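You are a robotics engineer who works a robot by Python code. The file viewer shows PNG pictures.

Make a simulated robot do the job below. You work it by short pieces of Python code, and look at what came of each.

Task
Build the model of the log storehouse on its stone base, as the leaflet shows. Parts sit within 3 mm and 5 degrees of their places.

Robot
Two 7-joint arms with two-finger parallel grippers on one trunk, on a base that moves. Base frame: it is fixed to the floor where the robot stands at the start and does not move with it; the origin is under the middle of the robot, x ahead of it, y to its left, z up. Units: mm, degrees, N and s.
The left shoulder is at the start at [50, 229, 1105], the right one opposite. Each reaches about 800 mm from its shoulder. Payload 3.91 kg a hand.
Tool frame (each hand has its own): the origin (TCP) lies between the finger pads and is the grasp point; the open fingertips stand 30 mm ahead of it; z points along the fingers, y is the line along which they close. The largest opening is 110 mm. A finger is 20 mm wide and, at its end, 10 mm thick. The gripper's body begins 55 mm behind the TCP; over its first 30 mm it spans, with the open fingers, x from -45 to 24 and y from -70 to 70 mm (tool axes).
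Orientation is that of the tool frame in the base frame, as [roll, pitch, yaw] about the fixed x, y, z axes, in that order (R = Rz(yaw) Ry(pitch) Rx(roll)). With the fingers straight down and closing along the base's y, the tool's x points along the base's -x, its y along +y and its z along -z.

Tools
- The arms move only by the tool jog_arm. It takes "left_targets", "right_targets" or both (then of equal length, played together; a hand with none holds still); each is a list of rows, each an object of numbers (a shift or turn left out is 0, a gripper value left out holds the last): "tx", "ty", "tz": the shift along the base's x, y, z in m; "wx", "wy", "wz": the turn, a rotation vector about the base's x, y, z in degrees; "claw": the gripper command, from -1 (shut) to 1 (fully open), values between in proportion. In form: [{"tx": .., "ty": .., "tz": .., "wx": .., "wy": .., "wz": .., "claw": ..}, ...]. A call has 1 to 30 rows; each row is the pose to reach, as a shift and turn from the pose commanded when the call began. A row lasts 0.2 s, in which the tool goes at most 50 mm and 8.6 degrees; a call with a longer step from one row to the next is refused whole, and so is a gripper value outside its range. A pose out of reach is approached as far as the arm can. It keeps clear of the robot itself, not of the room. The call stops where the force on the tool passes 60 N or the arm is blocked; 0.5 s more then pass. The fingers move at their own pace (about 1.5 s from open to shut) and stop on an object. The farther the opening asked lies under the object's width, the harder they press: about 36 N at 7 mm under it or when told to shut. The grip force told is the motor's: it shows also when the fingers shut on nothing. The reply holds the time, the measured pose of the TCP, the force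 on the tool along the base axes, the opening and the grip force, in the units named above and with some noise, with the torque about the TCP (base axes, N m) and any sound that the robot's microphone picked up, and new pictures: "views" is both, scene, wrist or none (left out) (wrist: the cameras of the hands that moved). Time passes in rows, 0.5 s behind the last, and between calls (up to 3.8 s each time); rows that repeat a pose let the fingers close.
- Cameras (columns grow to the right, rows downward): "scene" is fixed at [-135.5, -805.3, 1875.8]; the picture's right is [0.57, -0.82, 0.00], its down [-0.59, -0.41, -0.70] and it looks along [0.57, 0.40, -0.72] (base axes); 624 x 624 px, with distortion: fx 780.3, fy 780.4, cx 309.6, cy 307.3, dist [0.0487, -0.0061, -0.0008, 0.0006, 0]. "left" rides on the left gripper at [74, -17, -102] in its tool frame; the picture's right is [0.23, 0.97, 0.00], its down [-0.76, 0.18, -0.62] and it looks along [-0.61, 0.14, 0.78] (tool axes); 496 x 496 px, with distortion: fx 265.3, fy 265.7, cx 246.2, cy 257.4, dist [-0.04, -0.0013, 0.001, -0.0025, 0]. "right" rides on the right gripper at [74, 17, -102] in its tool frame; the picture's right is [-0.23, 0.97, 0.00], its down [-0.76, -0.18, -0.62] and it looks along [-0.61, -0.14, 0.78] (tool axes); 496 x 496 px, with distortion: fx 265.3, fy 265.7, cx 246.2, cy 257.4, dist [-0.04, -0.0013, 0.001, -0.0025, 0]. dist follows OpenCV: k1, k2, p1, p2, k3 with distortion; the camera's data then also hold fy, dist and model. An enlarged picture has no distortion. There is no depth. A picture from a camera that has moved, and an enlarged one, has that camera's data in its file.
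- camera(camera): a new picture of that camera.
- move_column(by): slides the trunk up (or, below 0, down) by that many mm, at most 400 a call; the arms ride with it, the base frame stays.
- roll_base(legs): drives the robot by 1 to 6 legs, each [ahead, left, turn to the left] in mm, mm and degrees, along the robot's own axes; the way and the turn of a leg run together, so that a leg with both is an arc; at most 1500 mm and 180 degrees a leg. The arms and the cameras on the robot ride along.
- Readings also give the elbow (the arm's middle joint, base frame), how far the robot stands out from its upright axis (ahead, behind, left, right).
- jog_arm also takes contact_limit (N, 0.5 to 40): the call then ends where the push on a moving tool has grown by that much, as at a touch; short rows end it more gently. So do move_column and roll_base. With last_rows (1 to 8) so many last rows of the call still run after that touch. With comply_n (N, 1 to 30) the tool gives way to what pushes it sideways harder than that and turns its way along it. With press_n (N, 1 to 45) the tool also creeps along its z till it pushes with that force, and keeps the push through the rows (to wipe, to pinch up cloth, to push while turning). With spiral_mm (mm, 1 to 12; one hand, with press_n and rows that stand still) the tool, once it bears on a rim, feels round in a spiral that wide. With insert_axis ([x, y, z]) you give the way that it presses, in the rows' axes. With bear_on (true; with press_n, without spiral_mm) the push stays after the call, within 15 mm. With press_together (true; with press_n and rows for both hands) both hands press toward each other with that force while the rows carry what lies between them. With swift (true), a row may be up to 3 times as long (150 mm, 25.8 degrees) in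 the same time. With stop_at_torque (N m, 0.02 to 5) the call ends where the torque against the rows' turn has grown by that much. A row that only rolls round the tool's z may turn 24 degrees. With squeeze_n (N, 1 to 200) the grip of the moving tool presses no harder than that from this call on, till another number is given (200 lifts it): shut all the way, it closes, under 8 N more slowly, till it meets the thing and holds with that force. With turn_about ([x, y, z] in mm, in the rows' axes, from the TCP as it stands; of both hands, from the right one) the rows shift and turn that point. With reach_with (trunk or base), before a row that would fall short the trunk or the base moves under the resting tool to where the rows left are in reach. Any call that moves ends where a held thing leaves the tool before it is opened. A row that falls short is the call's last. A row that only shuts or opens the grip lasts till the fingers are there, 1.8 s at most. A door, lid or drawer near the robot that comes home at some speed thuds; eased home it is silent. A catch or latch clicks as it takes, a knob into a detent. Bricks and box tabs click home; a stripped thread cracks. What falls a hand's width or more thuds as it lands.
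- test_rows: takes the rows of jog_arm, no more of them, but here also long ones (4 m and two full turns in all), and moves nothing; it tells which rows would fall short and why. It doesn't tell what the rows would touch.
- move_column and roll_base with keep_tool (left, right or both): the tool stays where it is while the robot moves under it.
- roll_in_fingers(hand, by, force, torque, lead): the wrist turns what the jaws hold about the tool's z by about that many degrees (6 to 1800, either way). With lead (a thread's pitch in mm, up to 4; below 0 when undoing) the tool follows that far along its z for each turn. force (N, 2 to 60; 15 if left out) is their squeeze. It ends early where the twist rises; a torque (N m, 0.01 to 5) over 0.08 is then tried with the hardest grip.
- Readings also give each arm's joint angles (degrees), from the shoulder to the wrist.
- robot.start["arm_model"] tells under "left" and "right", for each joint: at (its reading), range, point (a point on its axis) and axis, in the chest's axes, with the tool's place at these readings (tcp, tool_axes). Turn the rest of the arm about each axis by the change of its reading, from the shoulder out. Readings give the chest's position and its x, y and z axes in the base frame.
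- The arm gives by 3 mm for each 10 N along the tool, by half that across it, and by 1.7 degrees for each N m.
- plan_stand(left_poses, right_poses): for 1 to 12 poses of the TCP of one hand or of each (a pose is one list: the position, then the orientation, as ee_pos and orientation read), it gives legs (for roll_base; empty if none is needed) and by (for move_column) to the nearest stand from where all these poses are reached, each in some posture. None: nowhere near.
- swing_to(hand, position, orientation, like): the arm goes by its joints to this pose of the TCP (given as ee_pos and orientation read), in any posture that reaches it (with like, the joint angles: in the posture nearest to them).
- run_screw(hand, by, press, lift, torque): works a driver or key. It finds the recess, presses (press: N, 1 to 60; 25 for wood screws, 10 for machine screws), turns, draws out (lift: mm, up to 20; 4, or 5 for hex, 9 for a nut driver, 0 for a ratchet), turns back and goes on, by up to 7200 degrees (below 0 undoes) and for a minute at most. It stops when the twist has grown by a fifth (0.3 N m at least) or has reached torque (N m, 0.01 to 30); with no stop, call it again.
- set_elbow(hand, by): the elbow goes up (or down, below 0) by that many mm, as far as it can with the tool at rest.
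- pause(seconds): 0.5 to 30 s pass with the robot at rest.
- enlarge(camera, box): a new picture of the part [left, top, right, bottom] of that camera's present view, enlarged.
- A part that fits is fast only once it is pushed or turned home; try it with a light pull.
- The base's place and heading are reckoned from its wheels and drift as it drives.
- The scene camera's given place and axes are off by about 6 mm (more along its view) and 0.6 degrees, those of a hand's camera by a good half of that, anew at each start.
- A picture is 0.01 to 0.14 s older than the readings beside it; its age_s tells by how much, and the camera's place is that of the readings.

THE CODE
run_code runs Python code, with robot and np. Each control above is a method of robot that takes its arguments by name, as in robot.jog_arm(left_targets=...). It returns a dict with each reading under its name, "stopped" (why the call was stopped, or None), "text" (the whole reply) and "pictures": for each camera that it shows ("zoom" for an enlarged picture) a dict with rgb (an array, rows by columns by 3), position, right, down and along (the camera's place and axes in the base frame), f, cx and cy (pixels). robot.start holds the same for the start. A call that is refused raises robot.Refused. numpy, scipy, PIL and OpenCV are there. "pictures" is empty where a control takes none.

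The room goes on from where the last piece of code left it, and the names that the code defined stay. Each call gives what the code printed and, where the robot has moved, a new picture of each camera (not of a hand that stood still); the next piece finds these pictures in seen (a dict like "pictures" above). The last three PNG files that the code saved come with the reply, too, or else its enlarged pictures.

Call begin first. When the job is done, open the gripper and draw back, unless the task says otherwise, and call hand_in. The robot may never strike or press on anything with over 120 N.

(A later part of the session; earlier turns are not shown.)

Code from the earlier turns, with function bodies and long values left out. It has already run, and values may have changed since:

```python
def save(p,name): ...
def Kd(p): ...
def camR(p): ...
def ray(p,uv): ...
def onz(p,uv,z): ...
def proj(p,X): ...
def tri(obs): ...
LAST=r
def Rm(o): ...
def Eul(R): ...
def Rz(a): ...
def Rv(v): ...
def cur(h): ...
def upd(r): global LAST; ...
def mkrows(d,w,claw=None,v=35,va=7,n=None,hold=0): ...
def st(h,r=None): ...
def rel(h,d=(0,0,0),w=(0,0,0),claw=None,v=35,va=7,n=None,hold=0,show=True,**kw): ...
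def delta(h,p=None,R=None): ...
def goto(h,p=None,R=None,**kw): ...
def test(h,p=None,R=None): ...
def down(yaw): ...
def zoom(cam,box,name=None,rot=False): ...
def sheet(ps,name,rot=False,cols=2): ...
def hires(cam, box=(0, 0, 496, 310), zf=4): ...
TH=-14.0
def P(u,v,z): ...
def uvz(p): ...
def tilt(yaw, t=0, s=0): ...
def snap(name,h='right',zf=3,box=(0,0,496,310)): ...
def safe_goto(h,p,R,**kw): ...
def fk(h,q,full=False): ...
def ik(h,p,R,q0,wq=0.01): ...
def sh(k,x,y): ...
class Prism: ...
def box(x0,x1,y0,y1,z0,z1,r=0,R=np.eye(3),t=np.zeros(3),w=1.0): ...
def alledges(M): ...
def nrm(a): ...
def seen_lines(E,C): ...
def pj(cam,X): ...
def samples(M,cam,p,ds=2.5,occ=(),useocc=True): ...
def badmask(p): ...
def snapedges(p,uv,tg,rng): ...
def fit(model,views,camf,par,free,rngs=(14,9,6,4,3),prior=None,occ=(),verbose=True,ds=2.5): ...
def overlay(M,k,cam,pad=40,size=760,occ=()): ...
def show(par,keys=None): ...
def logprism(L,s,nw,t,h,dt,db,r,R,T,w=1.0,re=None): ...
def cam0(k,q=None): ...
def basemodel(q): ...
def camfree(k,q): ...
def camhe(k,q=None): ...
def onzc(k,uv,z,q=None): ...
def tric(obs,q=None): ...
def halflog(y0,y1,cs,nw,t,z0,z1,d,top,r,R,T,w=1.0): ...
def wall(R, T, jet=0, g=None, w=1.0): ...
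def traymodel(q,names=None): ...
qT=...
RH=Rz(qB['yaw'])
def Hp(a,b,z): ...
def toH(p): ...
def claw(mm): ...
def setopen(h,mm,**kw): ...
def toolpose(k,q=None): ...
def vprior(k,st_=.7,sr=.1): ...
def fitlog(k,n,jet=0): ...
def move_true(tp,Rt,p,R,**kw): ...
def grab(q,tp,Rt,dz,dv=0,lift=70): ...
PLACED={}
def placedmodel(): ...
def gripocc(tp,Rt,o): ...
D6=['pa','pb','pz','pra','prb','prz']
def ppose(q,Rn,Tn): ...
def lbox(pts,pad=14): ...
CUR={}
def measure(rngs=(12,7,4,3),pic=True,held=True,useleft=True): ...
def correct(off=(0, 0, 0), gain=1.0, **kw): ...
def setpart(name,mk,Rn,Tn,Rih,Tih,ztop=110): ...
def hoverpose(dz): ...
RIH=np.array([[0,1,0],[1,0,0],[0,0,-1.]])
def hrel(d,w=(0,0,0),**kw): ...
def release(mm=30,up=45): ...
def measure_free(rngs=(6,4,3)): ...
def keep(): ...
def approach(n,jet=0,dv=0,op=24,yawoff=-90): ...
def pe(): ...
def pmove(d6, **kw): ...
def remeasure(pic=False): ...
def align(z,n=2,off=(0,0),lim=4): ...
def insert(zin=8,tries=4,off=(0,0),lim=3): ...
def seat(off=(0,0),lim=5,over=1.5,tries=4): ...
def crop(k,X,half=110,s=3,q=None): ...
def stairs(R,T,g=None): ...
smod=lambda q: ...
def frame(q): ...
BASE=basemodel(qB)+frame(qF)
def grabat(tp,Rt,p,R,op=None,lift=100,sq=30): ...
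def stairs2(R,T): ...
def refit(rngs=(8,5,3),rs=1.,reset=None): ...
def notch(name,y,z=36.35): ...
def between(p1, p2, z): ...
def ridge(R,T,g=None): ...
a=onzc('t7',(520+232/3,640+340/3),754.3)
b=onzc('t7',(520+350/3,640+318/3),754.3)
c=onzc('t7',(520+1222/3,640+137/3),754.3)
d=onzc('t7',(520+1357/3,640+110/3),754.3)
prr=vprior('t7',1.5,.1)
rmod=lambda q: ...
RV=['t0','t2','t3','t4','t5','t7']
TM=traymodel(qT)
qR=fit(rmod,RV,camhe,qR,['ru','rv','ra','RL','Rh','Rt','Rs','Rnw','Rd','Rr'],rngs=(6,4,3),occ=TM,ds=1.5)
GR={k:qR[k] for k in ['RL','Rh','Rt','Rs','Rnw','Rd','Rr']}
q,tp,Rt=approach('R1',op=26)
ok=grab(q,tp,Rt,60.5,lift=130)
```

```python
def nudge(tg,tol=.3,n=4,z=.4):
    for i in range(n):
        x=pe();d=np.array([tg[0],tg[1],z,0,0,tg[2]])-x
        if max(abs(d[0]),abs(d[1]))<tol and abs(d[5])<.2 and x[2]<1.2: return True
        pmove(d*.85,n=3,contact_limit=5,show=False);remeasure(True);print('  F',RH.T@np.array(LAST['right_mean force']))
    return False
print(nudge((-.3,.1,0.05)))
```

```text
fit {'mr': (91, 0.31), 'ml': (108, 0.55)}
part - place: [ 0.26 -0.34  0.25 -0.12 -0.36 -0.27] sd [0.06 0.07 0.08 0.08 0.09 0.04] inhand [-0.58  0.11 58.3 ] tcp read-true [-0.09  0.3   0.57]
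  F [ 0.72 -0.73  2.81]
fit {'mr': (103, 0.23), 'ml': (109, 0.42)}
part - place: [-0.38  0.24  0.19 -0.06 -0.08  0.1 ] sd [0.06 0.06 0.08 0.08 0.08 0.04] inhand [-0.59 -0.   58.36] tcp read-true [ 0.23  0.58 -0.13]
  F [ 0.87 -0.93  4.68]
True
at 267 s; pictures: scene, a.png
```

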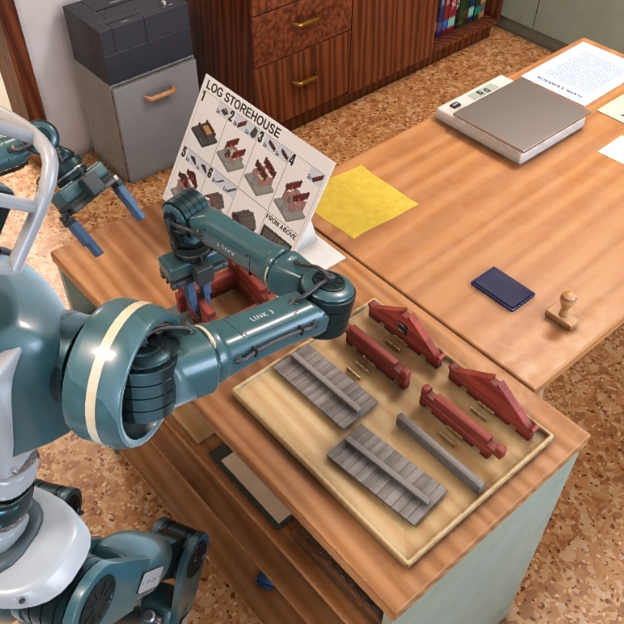

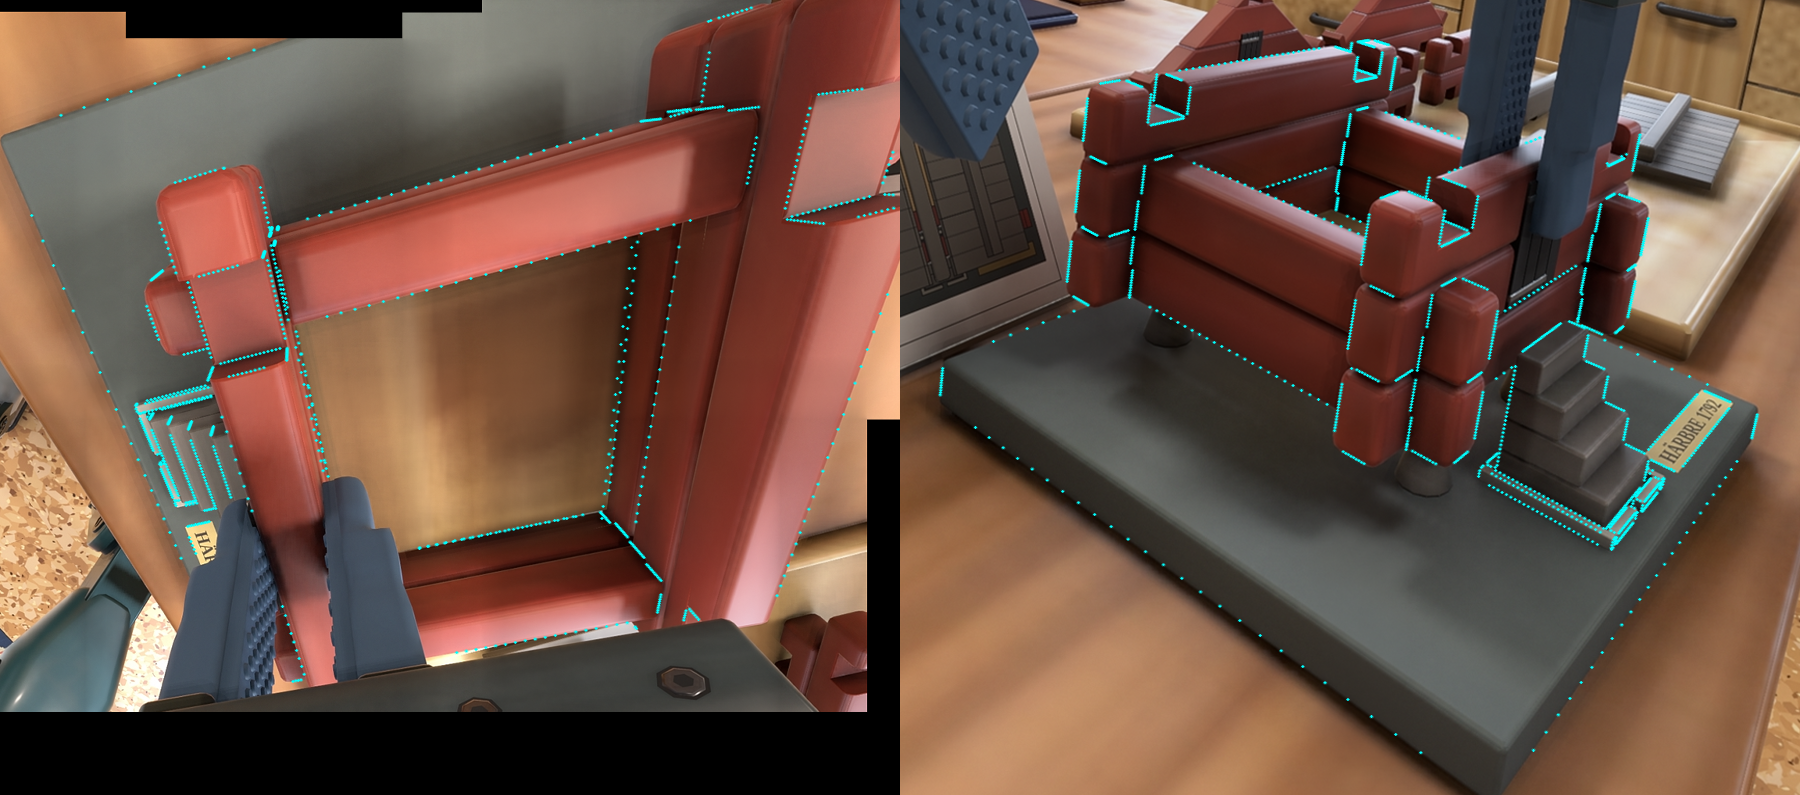

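```python
xh=pe();keep();release(28,60)
CUR['Rp'],CUR['Tp']=PLACED['FW'][1:];measure(rngs=(4,3),held=False)
rel('left',(-5,15,55))
CUR['ml']={}
q,tp,Rt=approach('L2',jet=1,dv=12,op=28)
```

```text
right t 268.6 pos [589.6, -73.4, 874.9] ori [179.7, 0.5, 69.6] F [0.3, -1.2, -0.7] T [-0.01, 0.0, -0.02] open 27.9 grip 0.0 stopped None
right t 271.4 pos [587.4, -72.8, 932.4] ori [179.8, 0.1, 70.0] F [0.0, -0.2, -0.3] T [0.0, 0.02, 0.01] open 27.9 grip 0.0 stopped None
fit {'mr': (193, 0.29), 'ml': (160, 0.5)}
part - place: [-0.42  0.32  0.16 -0.01  0.01  0.08] sd [0.06 0.05 0.05 0.05 0.09 0.03] inhand [-0.59 -0.   58.36] tcp read-true [-0.42  0.47 -0.39]
left t 273.0 pos [587.1, 148.4, 992.5] ori [-180.0, 41.7, 95.1] F [0.0, -0.2, 0.0] T [0.01, 0.0, 0.04] open 109.9 grip 0.0 stopped None
right t 277.2 pos [727.7, -369.5, 847.3] ori [179.9, 0.3, 75.8] F [-0.6, -0.1, 0.2] T [0.03, 0.0, -0.02] open 27.9 grip 0.0 stopped None
g1 tcp uvz [ 795.6  -182.96  847.1 ] ori [179.9   0.3  75.8] cam in tool [  73.56   17.84 -101.96] chest [145.1, -91.8, 1128.1]
fit {'g1': (181, 0.19)}
{'u': 796.36, 'v': -193.5, 'a': -0.42, 'z': 754.69}
tool [ 796.35 -183.64  847.93] [179.88   0.32  75.82]
at 278 s; pictures: scene, right, left, a.png
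```

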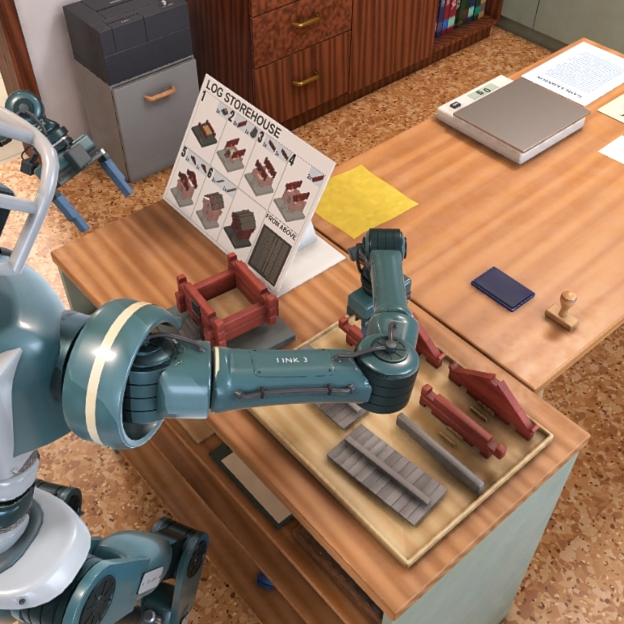

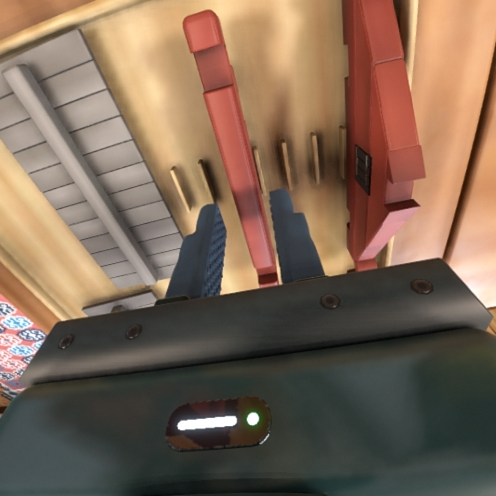

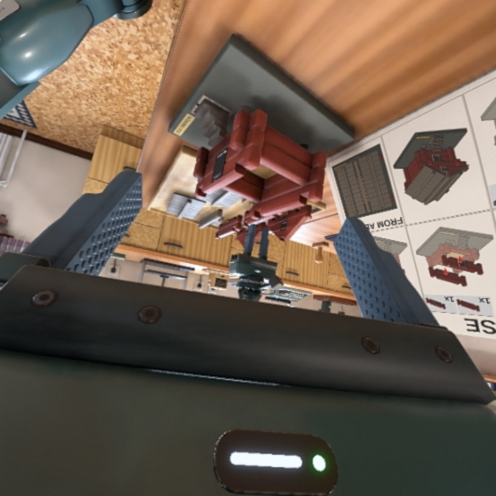

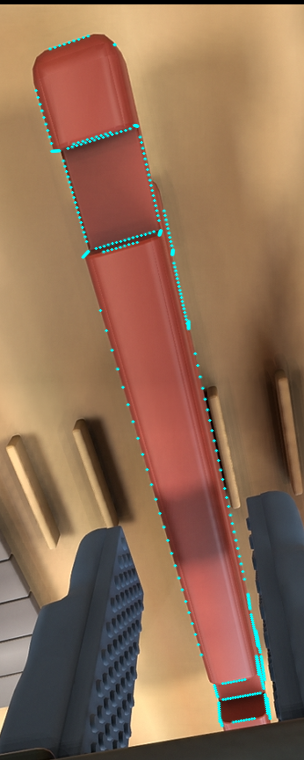

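```python
ok=grab(q,tp,Rt,51,dv=12,lift=160)
if ok:
    Rn,Tn=between(notch('BW',-55.1),notch('FW',-55.1),73.8)
    setpart('S2R',lambda R,T:wall(R,T,1),Rn,Tn,RIH,(-12,0,51),ztop=165)
    goto('right',*hoverpose(80),v=25,va=6)
    goto('right',*hoverpose(36),v=15)
    measure()
```

```text
right t 278.4 pos [728.8, -368.4, 846.8] ori [179.9, 0.3, 75.8] F [1.3, 0.6, -0.5] T [0.01, -0.01, -0.01] open 27.9 grip 0.0 stopped None
right t 280.5 pos [730.6, -369.0, 805.0] ori [179.9, 0.3, 75.8] F [0.2, -0.5, 0.9] T [0.03, -0.01, 0.01] open 27.9 grip 0.1 stopped None
right t 281.8 pos [730.5, -367.7, 804.9] ori [-179.9, 0.3, 75.9] F [-1.8, 1.1, -0.9] T [0.04, 0.06, -0.01] open 15.5 grip 28.3 stopped None
right t 282.9 pos [729.8, -367.6, 817.8] ori [180.0, 0.3, 75.8] F [-0.2, 0.6, 0.2] T [0.0, 0.01, 0.03] open 15.5 grip 28.2 stopped None
right t 285.3 pos [730.0, -366.2, 964.7] ori [-180.0, 0.4, 75.9] F [0.0, 0.1, 0.0] T [0.02, -0.01, -0.04] open 15.5 grip 27.9 stopped None
span 110.20400236667084 centre [ -0.26 -55.3   86.2 ] yaw 179.86870229392642
right t 288.6 pos [610.6, -143.3, 970.4] ori [179.8, -0.4, 158.9] F [0.1, -0.4, -1.0] T [0.01, 0.04, 0.01] open 15.5 grip 27.6 stopped None
right t 289.9 pos [609.9, -140.4, 927.4] ori [-179.8, 0.0, 159.5] F [-0.2, -0.5, -0.9] T [0.0, 0.0, -0.02] open 15.5 grip 27.7 stopped None
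fit {'mr': (116, 0.31), 'ml': (234, 0.44)}
part - place: [ 0.53  1.09 38.18 -0.43  0.44 -0.18] sd [0.04 0.06 0.05 0.08 0.04 0.04] inhand [-11.97  -0.06  49.87] tcp read-true [-0.92 -0.31 -1.1 ]
at 291 s; pictures: scene, right, a.png
```

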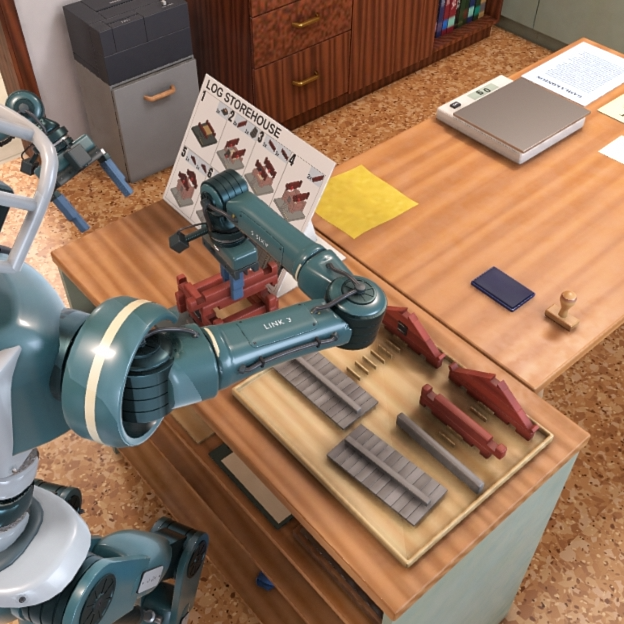

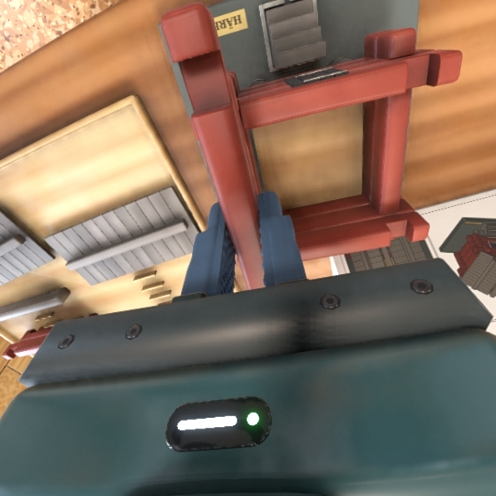

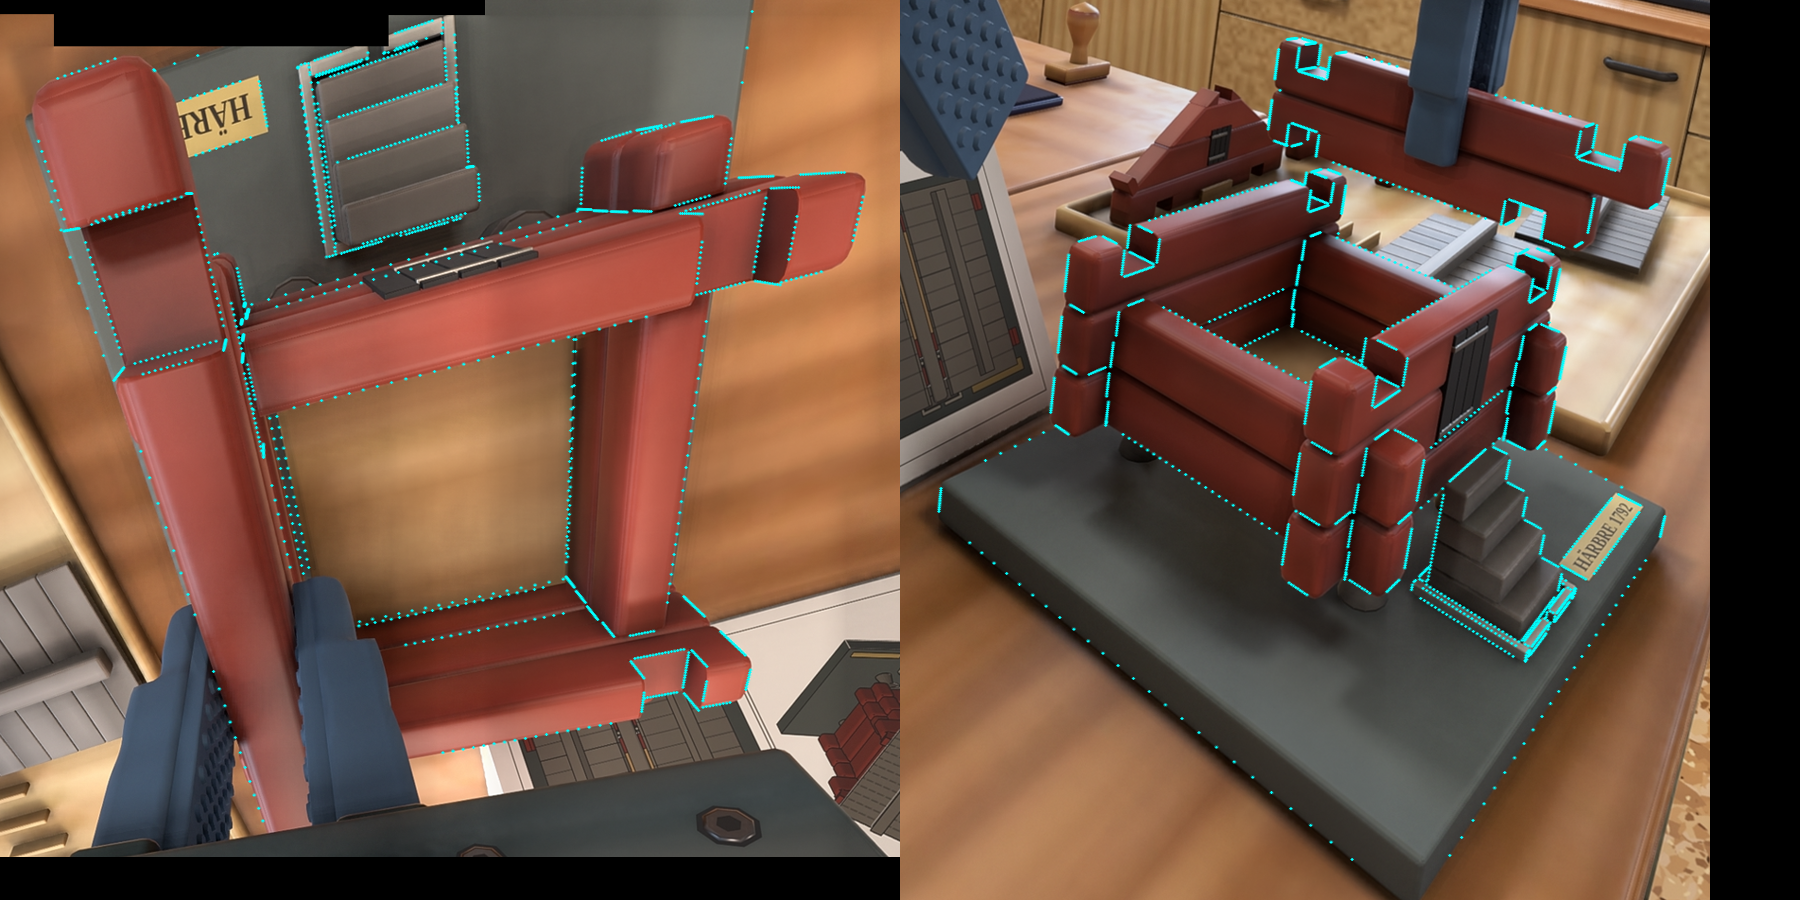

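```python
align(28,1);align(16,2)
if insert():
    if seat(): print(nudge((.1,.1,0.05),tol=.35))
else: remeasure(True)
```

```text
fit {'mr': (116, 0.29), 'ml': (230, 0.42)}
part - place: [-0.32 -0.07 28.15 -0.03  0.18 -0.18] sd [0.04 0.06 0.05 0.08 0.04 0.04] inhand [-11.96  -0.07  49.82] tcp read-true [-0.18  0.14 -0.17]
fit {'mr': (118, 0.28), 'ml': (208, 0.46)}
part - place: [-0.88 -1.51 16.29  0.06 -0.57 -0.17] sd [0.04 0.06 0.06 0.08 0.05 0.04] inhand [-11.95  -0.05  49.9 ] tcp read-true [-0.22 -0.42  0.38]
fit {'mr': (117, 0.23), 'ml': (212, 0.42)}
part - place: [-0.67 -0.67 16.01 -0.1   0.11 -0.17] sd [0.04 0.06 0.06 0.08 0.05 0.04] inhand [-11.93  -0.05  49.89] tcp read-true [ 1.04 -0.21  0.54]
fit {'mr': (118, 0.23), 'ml': (179, 0.41)}
part - place: [ 0.17 -0.    8.49 -0.14  0.09  0.27] sd [0.04 0.06 0.06 0.08 0.05 0.04] inhand [-11.9   -0.05  50.03] tcp read-true [ 0.18 -0.97 -0.87]
  F [-0.16, 0.07, -0.63]
right t 301.2 pos [608.7, -140.1, 890.6] ori [179.8, 0.3, 159.9] F [-0.8, -0.1, 0.1] T [-0.05, -0.03, 0.04] open 15.5 grip 27.9 stopped stopped in row 9 (right hand): the force on the tool changed by as much as was asked; the commanded pose now lies on the row's line, as far along as the tool got
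fit {'mr': (104, 0.24), 'ml': (170, 0.37)}
part - place: [-0.68  0.19  0.29 -0.41  0.07  0.11] sd [0.04 0.07 0.06 0.09 0.06 0.04] inhand [-11.87  -0.1   50.03] tcp read-true [-0.56  0.51 -0.05]
  F [-0.46 -0.4   0.34]
fit {'mr': (104, 0.27), 'ml': (167, 0.46)}
part - place: [ 0.06 -0.33  0.53 -0.07 -0.04 -0.38] sd [0.04 0.07 0.06 0.09 0.06 0.04] inhand [-11.82  -0.11  50.02] tcp read-true [ 0.73 -1.35 -0.05]
  F [-0.54 -0.18  0.41]
fit {'mr': (111, 0.28), 'ml': (165, 0.39)}
part - place: [ 0.07 -0.16  0.52 -0.02  0.02  0.11] sd [0.04 0.07 0.06 0.09 0.05 0.04] inhand [-11.83  -0.08  50.01] tcp read-true [ 0.68 -1.38 -0.14]
  F [-0.13  0.12  0.18]
True
at 305 s; pictures: scene, right, a.png
```

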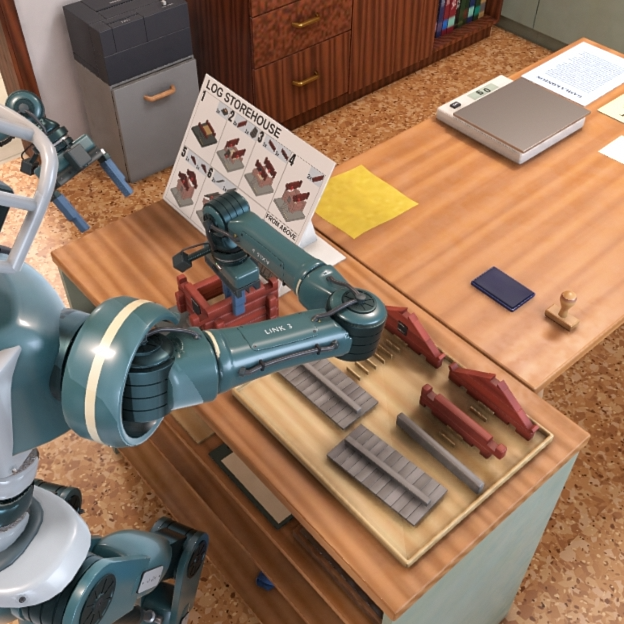

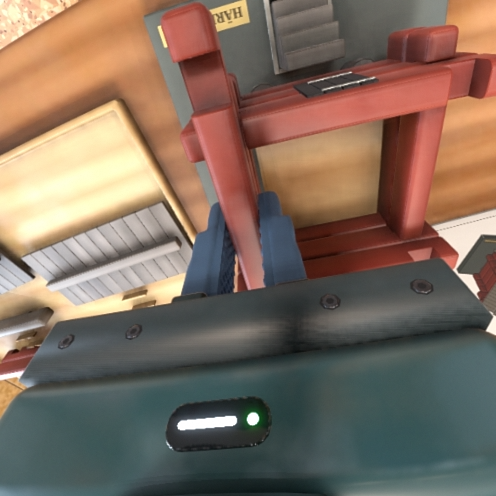

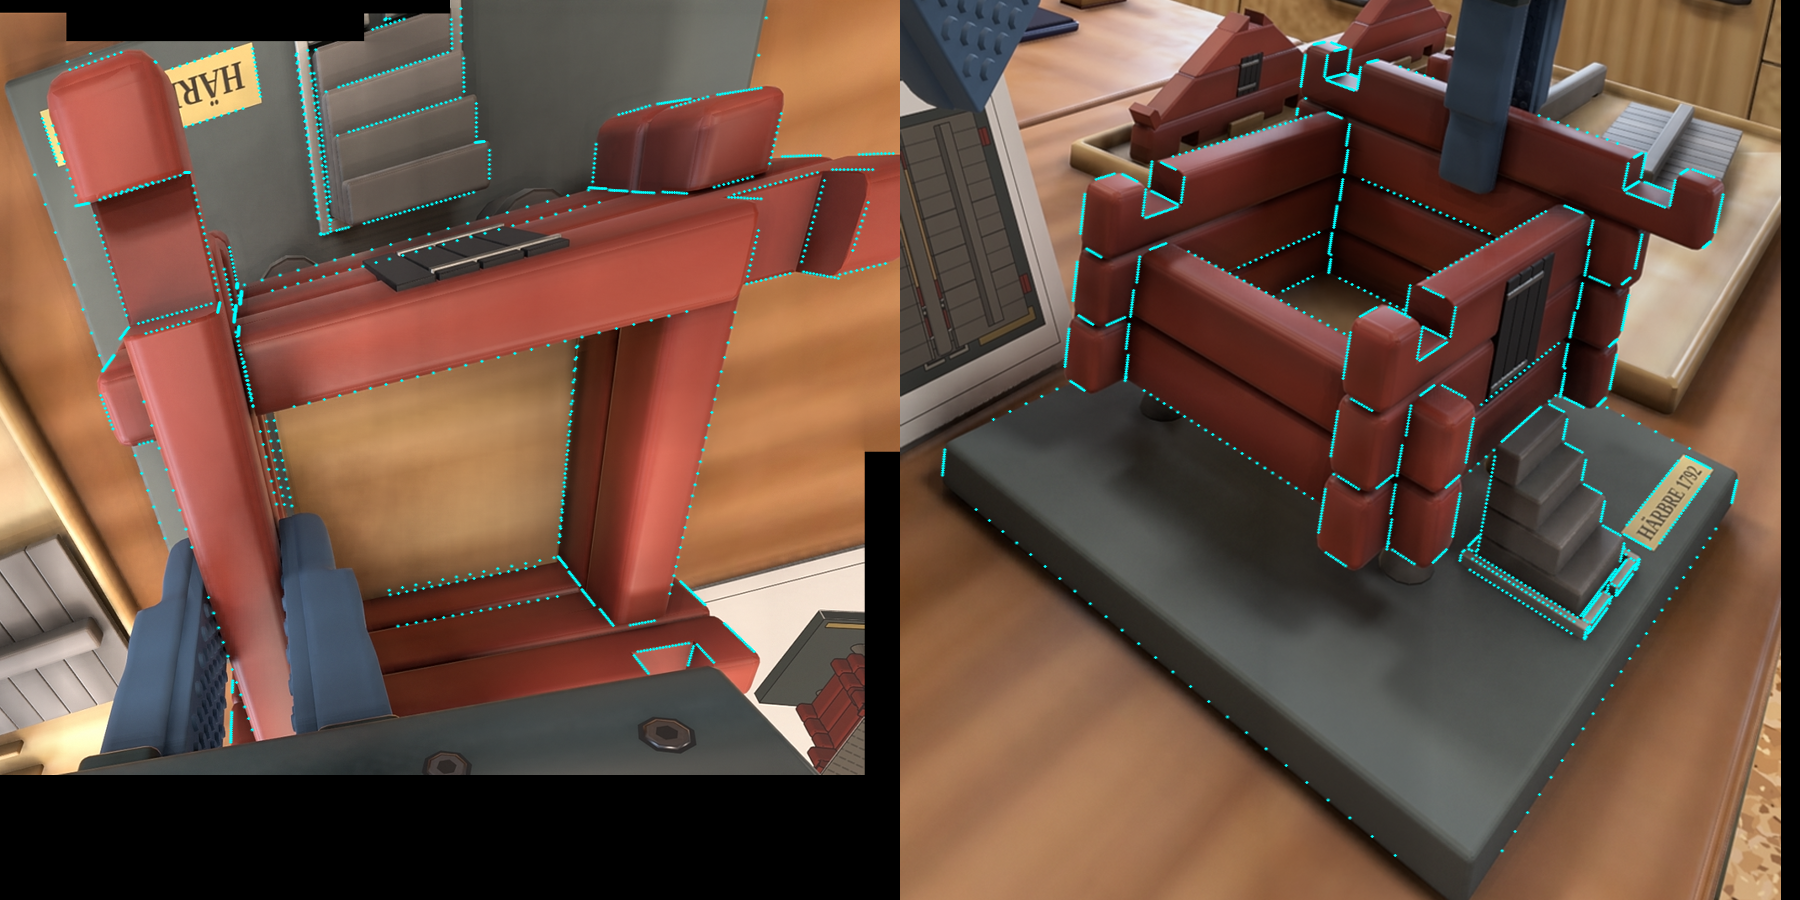

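```python
def letgo(mm=28,up=60):
    release(mm,up);measure(rngs=(4,3),held=False);keep()
letgo()
import shutil;shutil.copy('a.png','b.png')
goto('right',P(740,-250,960),down(-150),show=False)
q,tp,Rt=approach('R2',jet=-1,dv=-12,op=28,yawoff=-270);print(LAST['right_joint angles'])
```

```text
right t 305.9 pos [609.5, -142.5, 888.3] ori [179.4, 0.3, 159.8] F [0.7, 0.6, -0.7] T [0.01, 0.01, 0.0] open 28.7 grip 0.0 stopped None
right t 308.7 pos [609.0, -141.6, 949.9] ori [179.4, 0.4, 159.8] F [-0.1, -0.4, 1.2] T [0.01, 0.01, -0.01] open 28.7 grip 0.0 stopped None
fit {'mr': (217, 0.2), 'ml': (179, 0.49)}
part - place: [ 0.25 -0.34  0.23 -0.22  0.05  0.26] sd [0.05 0.05 0.05 0.08 0.05 0.03] inhand [-11.83  -0.08  50.01] tcp read-true [ 0.36  0.04 -0.92]
right t 320.0 pos [675.5, -576.8, 849.9] ori [179.8, 0.1, -104.5] F [0.5, 0.4, 0.2] T [-0.04, 0.01, -0.02] open 28.7 grip 0.0 stopped None
g1 tcp uvz [ 795.19 -396.71  850.9 ] ori [ 179.9    0.1 -104.5] cam in tool [  73.23   16.83 -100.3 ] chest [146.0, -91.9, 1131.9]
fit {'g1': (181, 0.22)}
{'u': 795.5, 'v': -383.81, 'a': -0.4, 'z': 754.16}
tool [ 795.5  -395.64  850.12] [ 179.97    0.14 -104.4 ]
[55.7, 84.8, -69.1, 73.9, -89.0, 76.5, 109.2]
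at 321 s; pictures: scene, right, b.png, a.png
```

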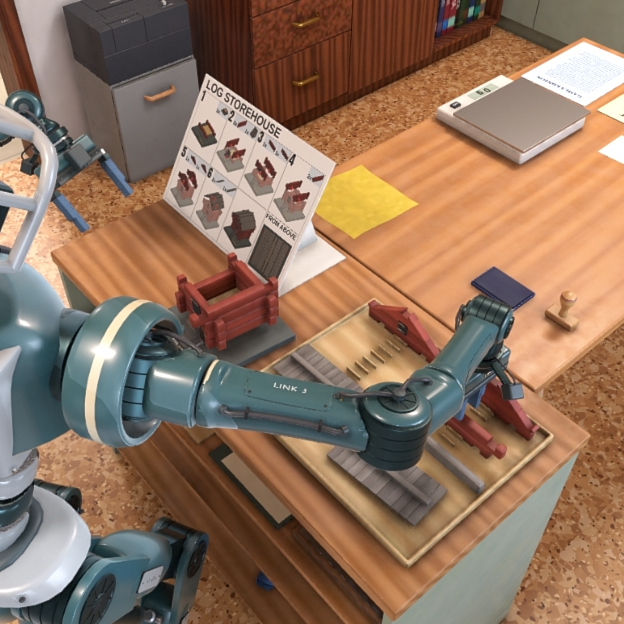

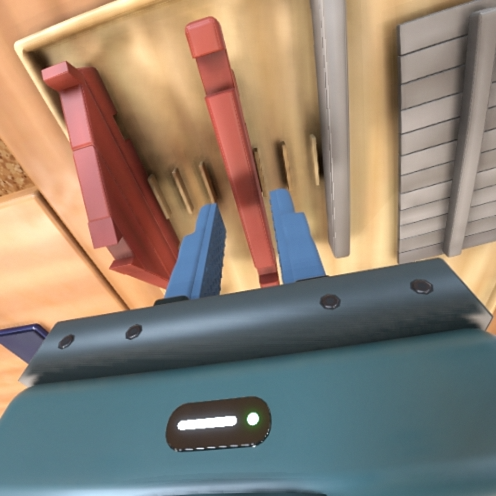

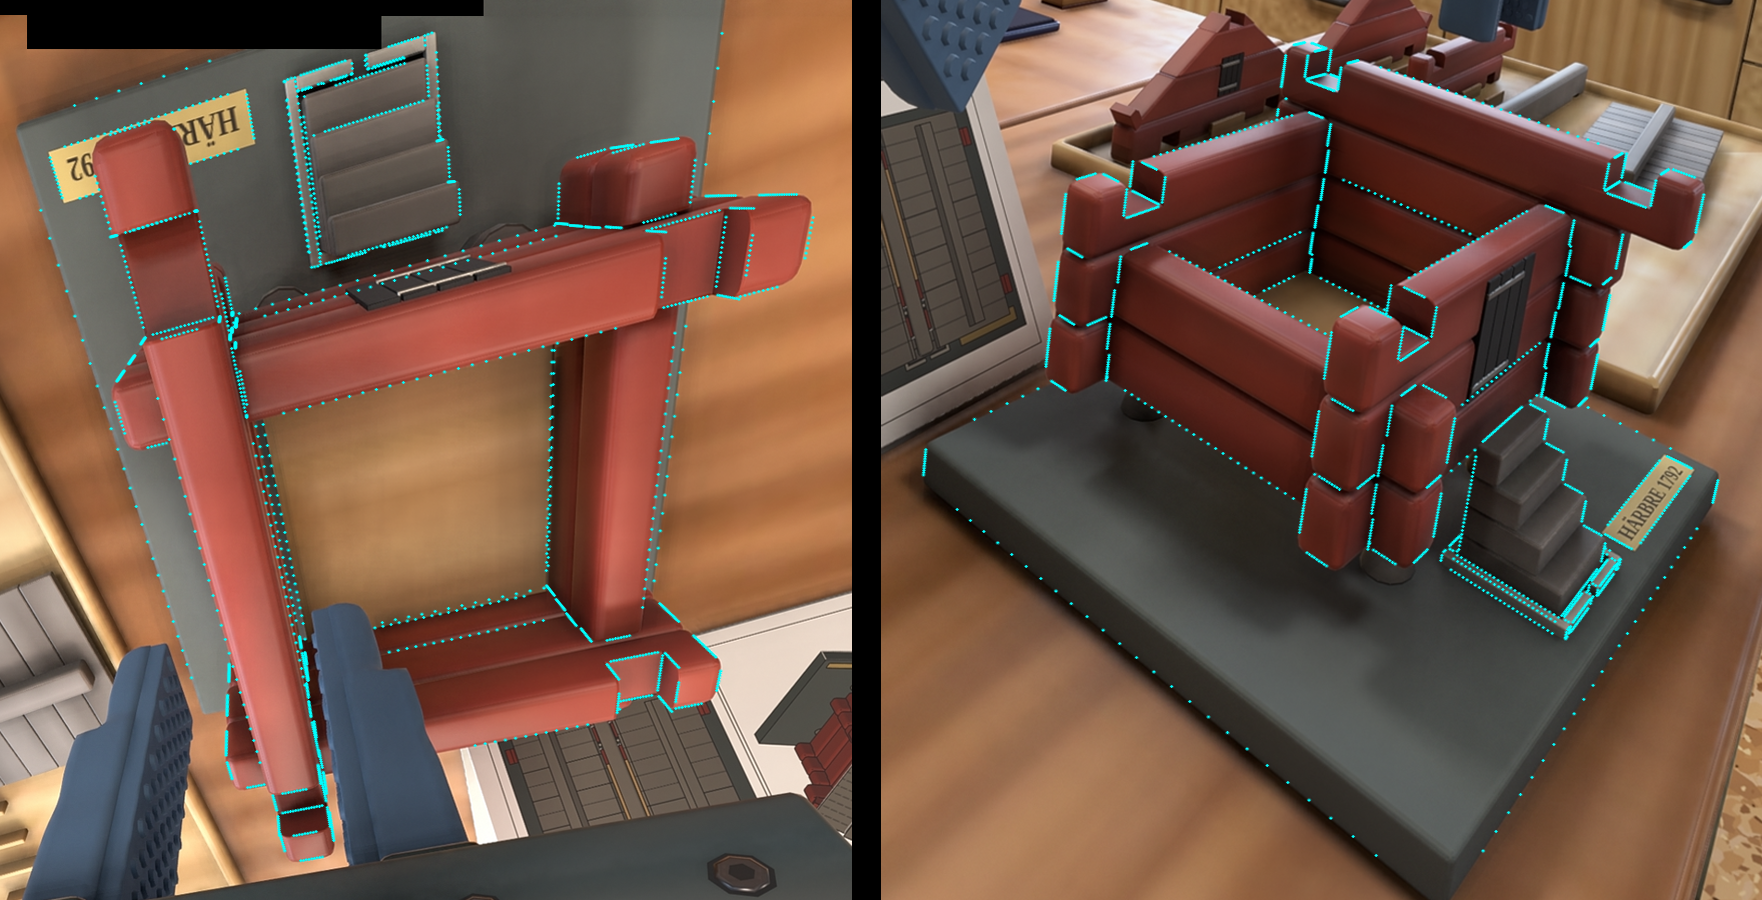

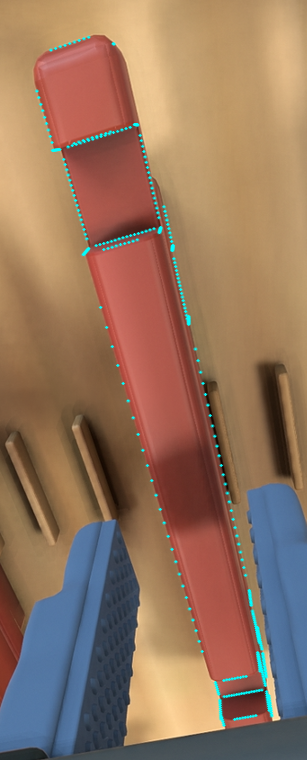

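```python
def refit_placed(names,views=('mr','ml'),held=True,rngs=(5,3),sig=.5,tilt=False):
    q=dict(CUR['q']);pr={}
    for k in views: pr.update(vprior(k,2.5,.3))
    keys=('a','b','w')+(('z','ra','rb') if tilt else ())
    for n in names:
        for c in keys: q[n+c]=0;pr[n+c]=(0,sig if c in 'abz' else sig*.6)
    def pose(n,q):
        mk,R,T=PLACED[n];g=lambda c:q.get(n+c,0)
        return RH@Rv([g('ra'),g('rb'),g('w')])@RH.T@R,T+RH@np.array([g('a'),g('b'),g('z')])
    def mod(q):
        M=list(BASE)
        for n in PLACED: M+=PLACED[n][0](*pose(n,q))
        return M
    occ=gripocc(CUR['tp'],CUR['Rt'],LAST['right_opening'])+(CUR['mk'](CUR['Rp'],CUR['Tp']) if held else [])
    q=fit(mod,list(views),camhe,q,list(pr),rngs=rngs,prior=pr,occ=occ,ds=2.5)
    new={n:pose(n,q) for n in names}
    for n in names:
        PLACED[n]=(PLACED[n][0],*new[n]);R,T=new[n]
        print(n,'moved',np.array([q[n+c] for c in keys]),'now',toH(T),Eul(RH.T@R))
p=P(q['u'],q['v']-12,q['z']+51)
ok=grabat(tp,Rt,p,down(TH+q['a']-270),lift=170)
if ok:
    goto('right',P(720,-280,980),down(-150),v=25,show=False)
    Rn,Tn=between(notch('BW',55.1),notch('FW',55.1),74.0)
    setpart('S2L',lambda R,T:wall(R,T,1),Rn,Tn,RIH,(-12,0,51),ztop=165)
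    goto('right',*hoverpose(85),v=25,va=6)
    goto('right',*hoverpose(36),v=15)
    measure();refit_placed(['S1L','S1R','BW','FW','S2R'])
    CUR['Rn'],CUR['Tn']=between(notch('BW',55.1),notch('FW',55.1),74.0);remeasure(True)
```

```text
right t 323.5 pos [674.7, -574.3, 801.8] ori [-179.9, -0.2, -104.5] F [0.6, -0.6, 0.6] T [-0.02, 0.01, 0.0] open 28.7 grip 0.0 stopped None
right t 324.9 pos [675.0, -574.3, 803.2] ori [-179.5, -0.2, -104.3] F [3.2, -0.9, 0.1] T [-0.01, -0.11, 0.01] open 15.4 grip 28.6 stopped None
right t 328.5 pos [675.1, -576.3, 974.8] ori [-179.8, -0.1, -104.3] F [0.3, 0.1, -1.0] T [0.03, 0.0, 0.01] open 15.4 grip 28.7 stopped None
span 110.29357939847242 centre [ 0.03 54.9  86.14] yaw 179.86871713288645
right t 337.8 pos [648.5, -39.4, 977.1] ori [179.8, 0.2, 159.3] F [0.0, 0.2, 0.1] T [0.02, 0.0, -0.01] open 15.4 grip 28.1 stopped None
right t 339.1 pos [648.5, -37.1, 927.0] ori [-179.6, -0.2, 159.2] F [0.0, 0.0, -0.6] T [0.03, 0.04, -0.02] open 15.4 grip 28.4 stopped None
fit {'mr': (122, 0.38), 'ml': (213, 0.52)}
part - place: [-0.71  0.52 37.74 -0.69  0.14 -0.44] sd [0.04 0.05 0.05 0.08 0.04 0.03] inhand [-11.05  -0.05  47.78] tcp read-true [-1.14  0.01  0.72]
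fit {'mr': (583, 0.21), 'ml': (728, 0.26)}
S1L moved [-0.22  0.11  0.12] now [ 0.22 54.75 25.86] [ 0.09  0.16 90.1 ]
S1R moved [ 0.24 -0.25  0.01] now [  0.31 -55.9   25.62] [-0.    0.27 90.01]
BW moved [ 0.19 -0.52  0.33] now [55.2  -0.85 49.7 ] [0.   0.   0.15]
FW moved [ 0.19 -0.47  0.11] now [-55.    -0.59  49.94] [-0.06 -0.08 -0.02]
S2R moved [ 0.14 -0.1  -0.07] now [  0.12 -55.75  74.03] [ 0.05  0.22 90.07]
span 110.08391184042434 centre [ 0.01 54.4  86.14] yaw 179.84326714309594
fit {'mr': (120, 0.42), 'ml': (213, 0.53)}
part - place: [-0.5   0.9  37.77 -0.58  0.12 -0.45] sd [0.04 0.05 0.05 0.08 0.04 0.04] inhand [-11.07  -0.1   47.95] tcp read-true [-1.34  0.12  0.6 ]
at 341 s; pictures: scene, right, a.png
```

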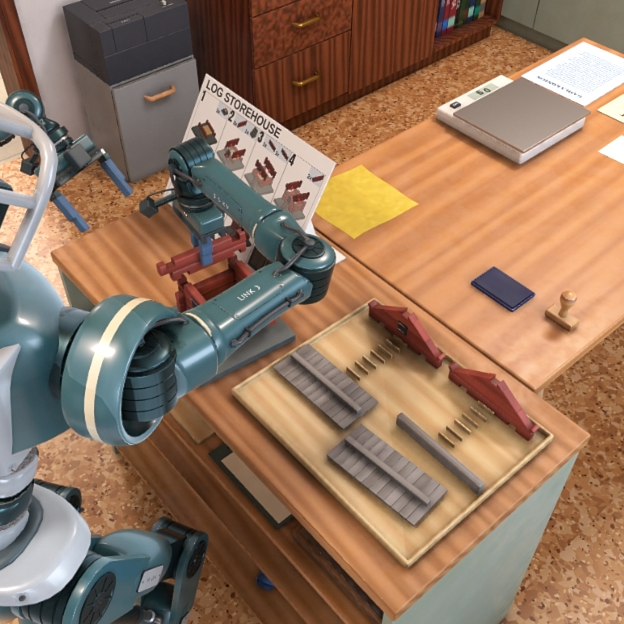

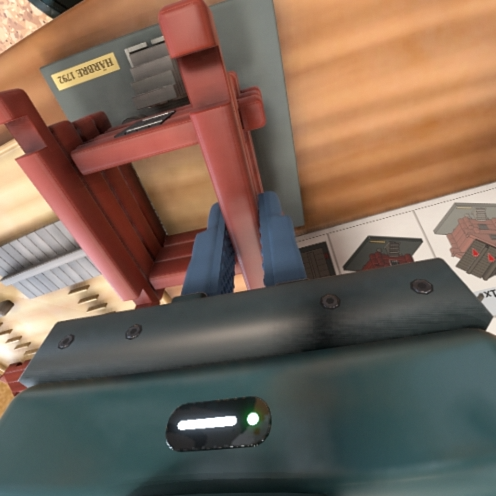

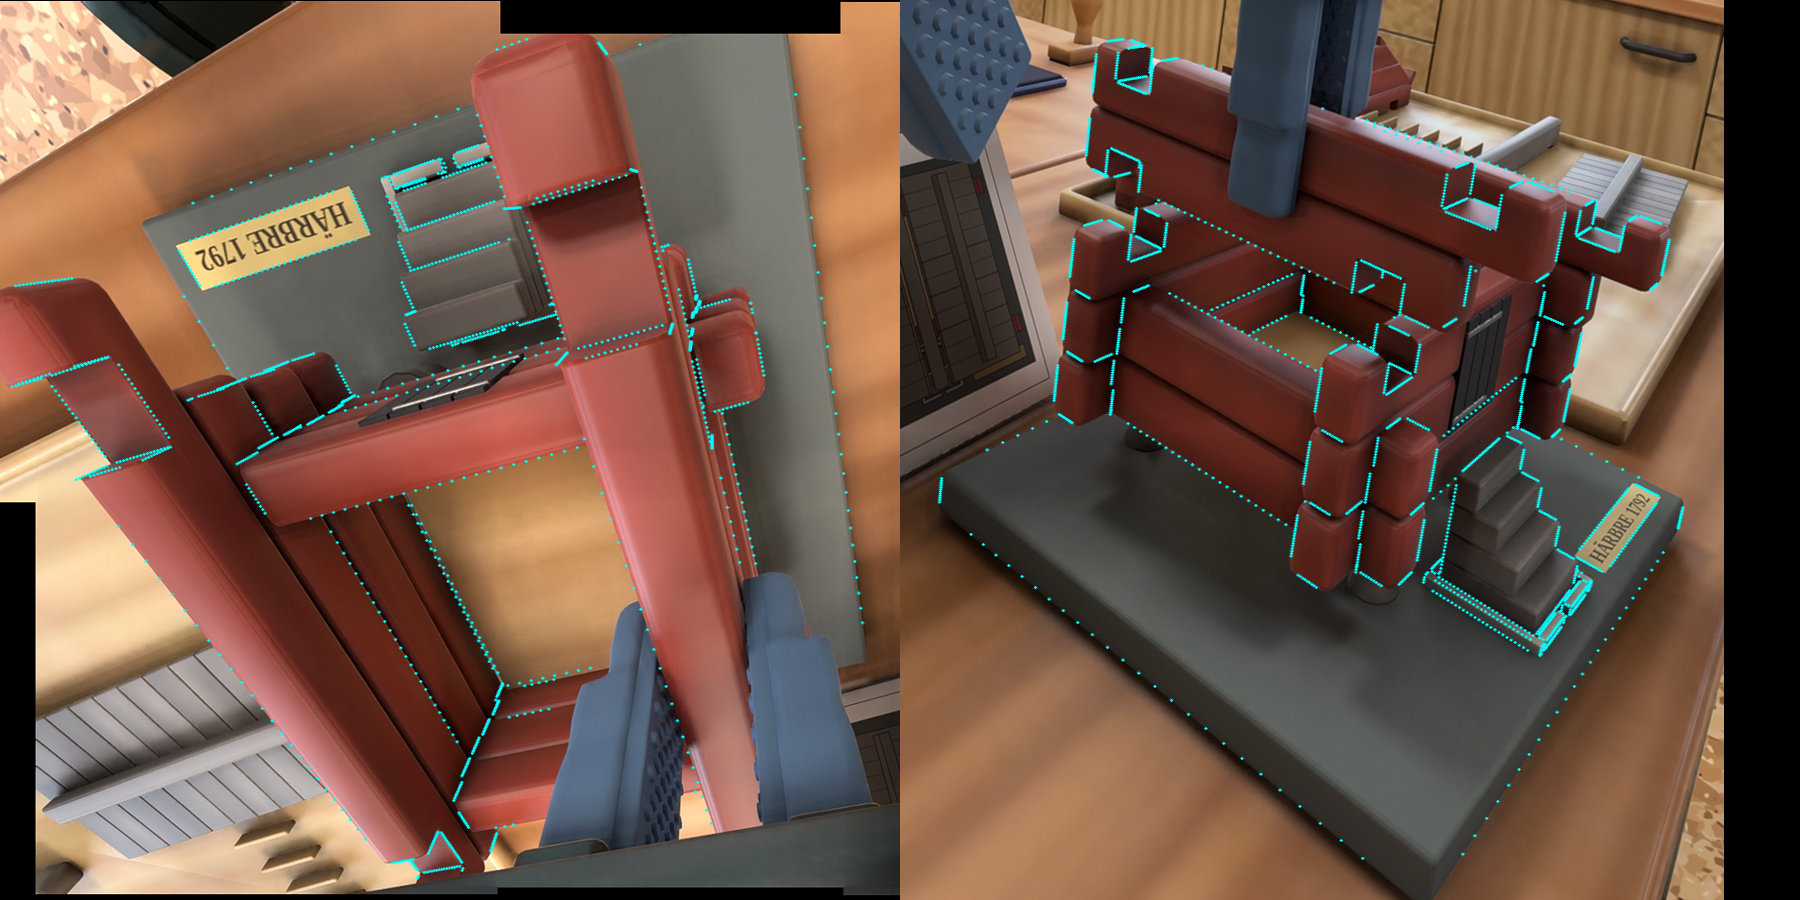

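```python
align(28,1);align(16,2)
if insert():
    if seat(): print(nudge((.1,.15,0.15),tol=.35))
else: remeasure(True)
```

```text
fit {'mr': (119, 0.42), 'ml': (216, 0.42)}
part - place: [ 0.33 -0.48 27.98 -0.14 -0.12  0.06] sd [0.04 0.05 0.05 0.08 0.04 0.03] inhand [-10.98  -0.05  47.95] tcp read-true [-0.85 -1.73  0.84]
fit {'mr': (118, 0.41), 'ml': (190, 0.43)}
part - place: [ 0.08 -0.17 15.15  0.12  0.38  0.04] sd [0.04 0.05 0.05 0.08 0.04 0.03] inhand [-11.    -0.09  47.92] tcp read-true [-0.17 -0.46 -0.28]
fit {'mr': (120, 0.43), 'ml': (195, 0.4)}
part - place: [ 0.64  0.24 16.97  0.14  0.34  0.05] sd [0.04 0.05 0.05 0.08 0.04 0.03] inhand [-11.02  -0.09  47.96] tcp read-true [-0.66 -0.4   0.16]
fit {'mr': (106, 0.36), 'ml': (167, 0.47)}
part - place: [ 0.63  0.68  8.28  0.24 -0.23  0.08] sd [0.04 0.06 0.05 0.09 0.05 0.03] inhand [-11.01  -0.08  48.22] tcp read-true [-1.75 -0.37  0.29]
  F [-0.17, 0.23, -0.61]
fit {'mr': (118, 0.27), 'ml': (165, 0.34)}
part - place: [ 0.59 -0.38 -0.12  0.26 -0.06  0.12] sd [0.04 0.05 0.05 0.08 0.05 0.03] inhand [-11.01  -0.05  48.07] tcp read-true [-2.26  0.06  0.21]
  F [0.22 0.32 2.15]
fit {'mr': (114, 0.32), 'ml': (162, 0.34)}
part - place: [-0.11 -0.12 -0.16  0.36 -0.02  0.09] sd [0.04 0.06 0.05 0.08 0.05 0.03] inhand [-11.07  -0.02  48.18] tcp read-true [-2.67 -0.12 -0.09]
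  F [ 1.25 -0.78  2.84]
True
at 353 s; pictures: scene, right, a.png
```

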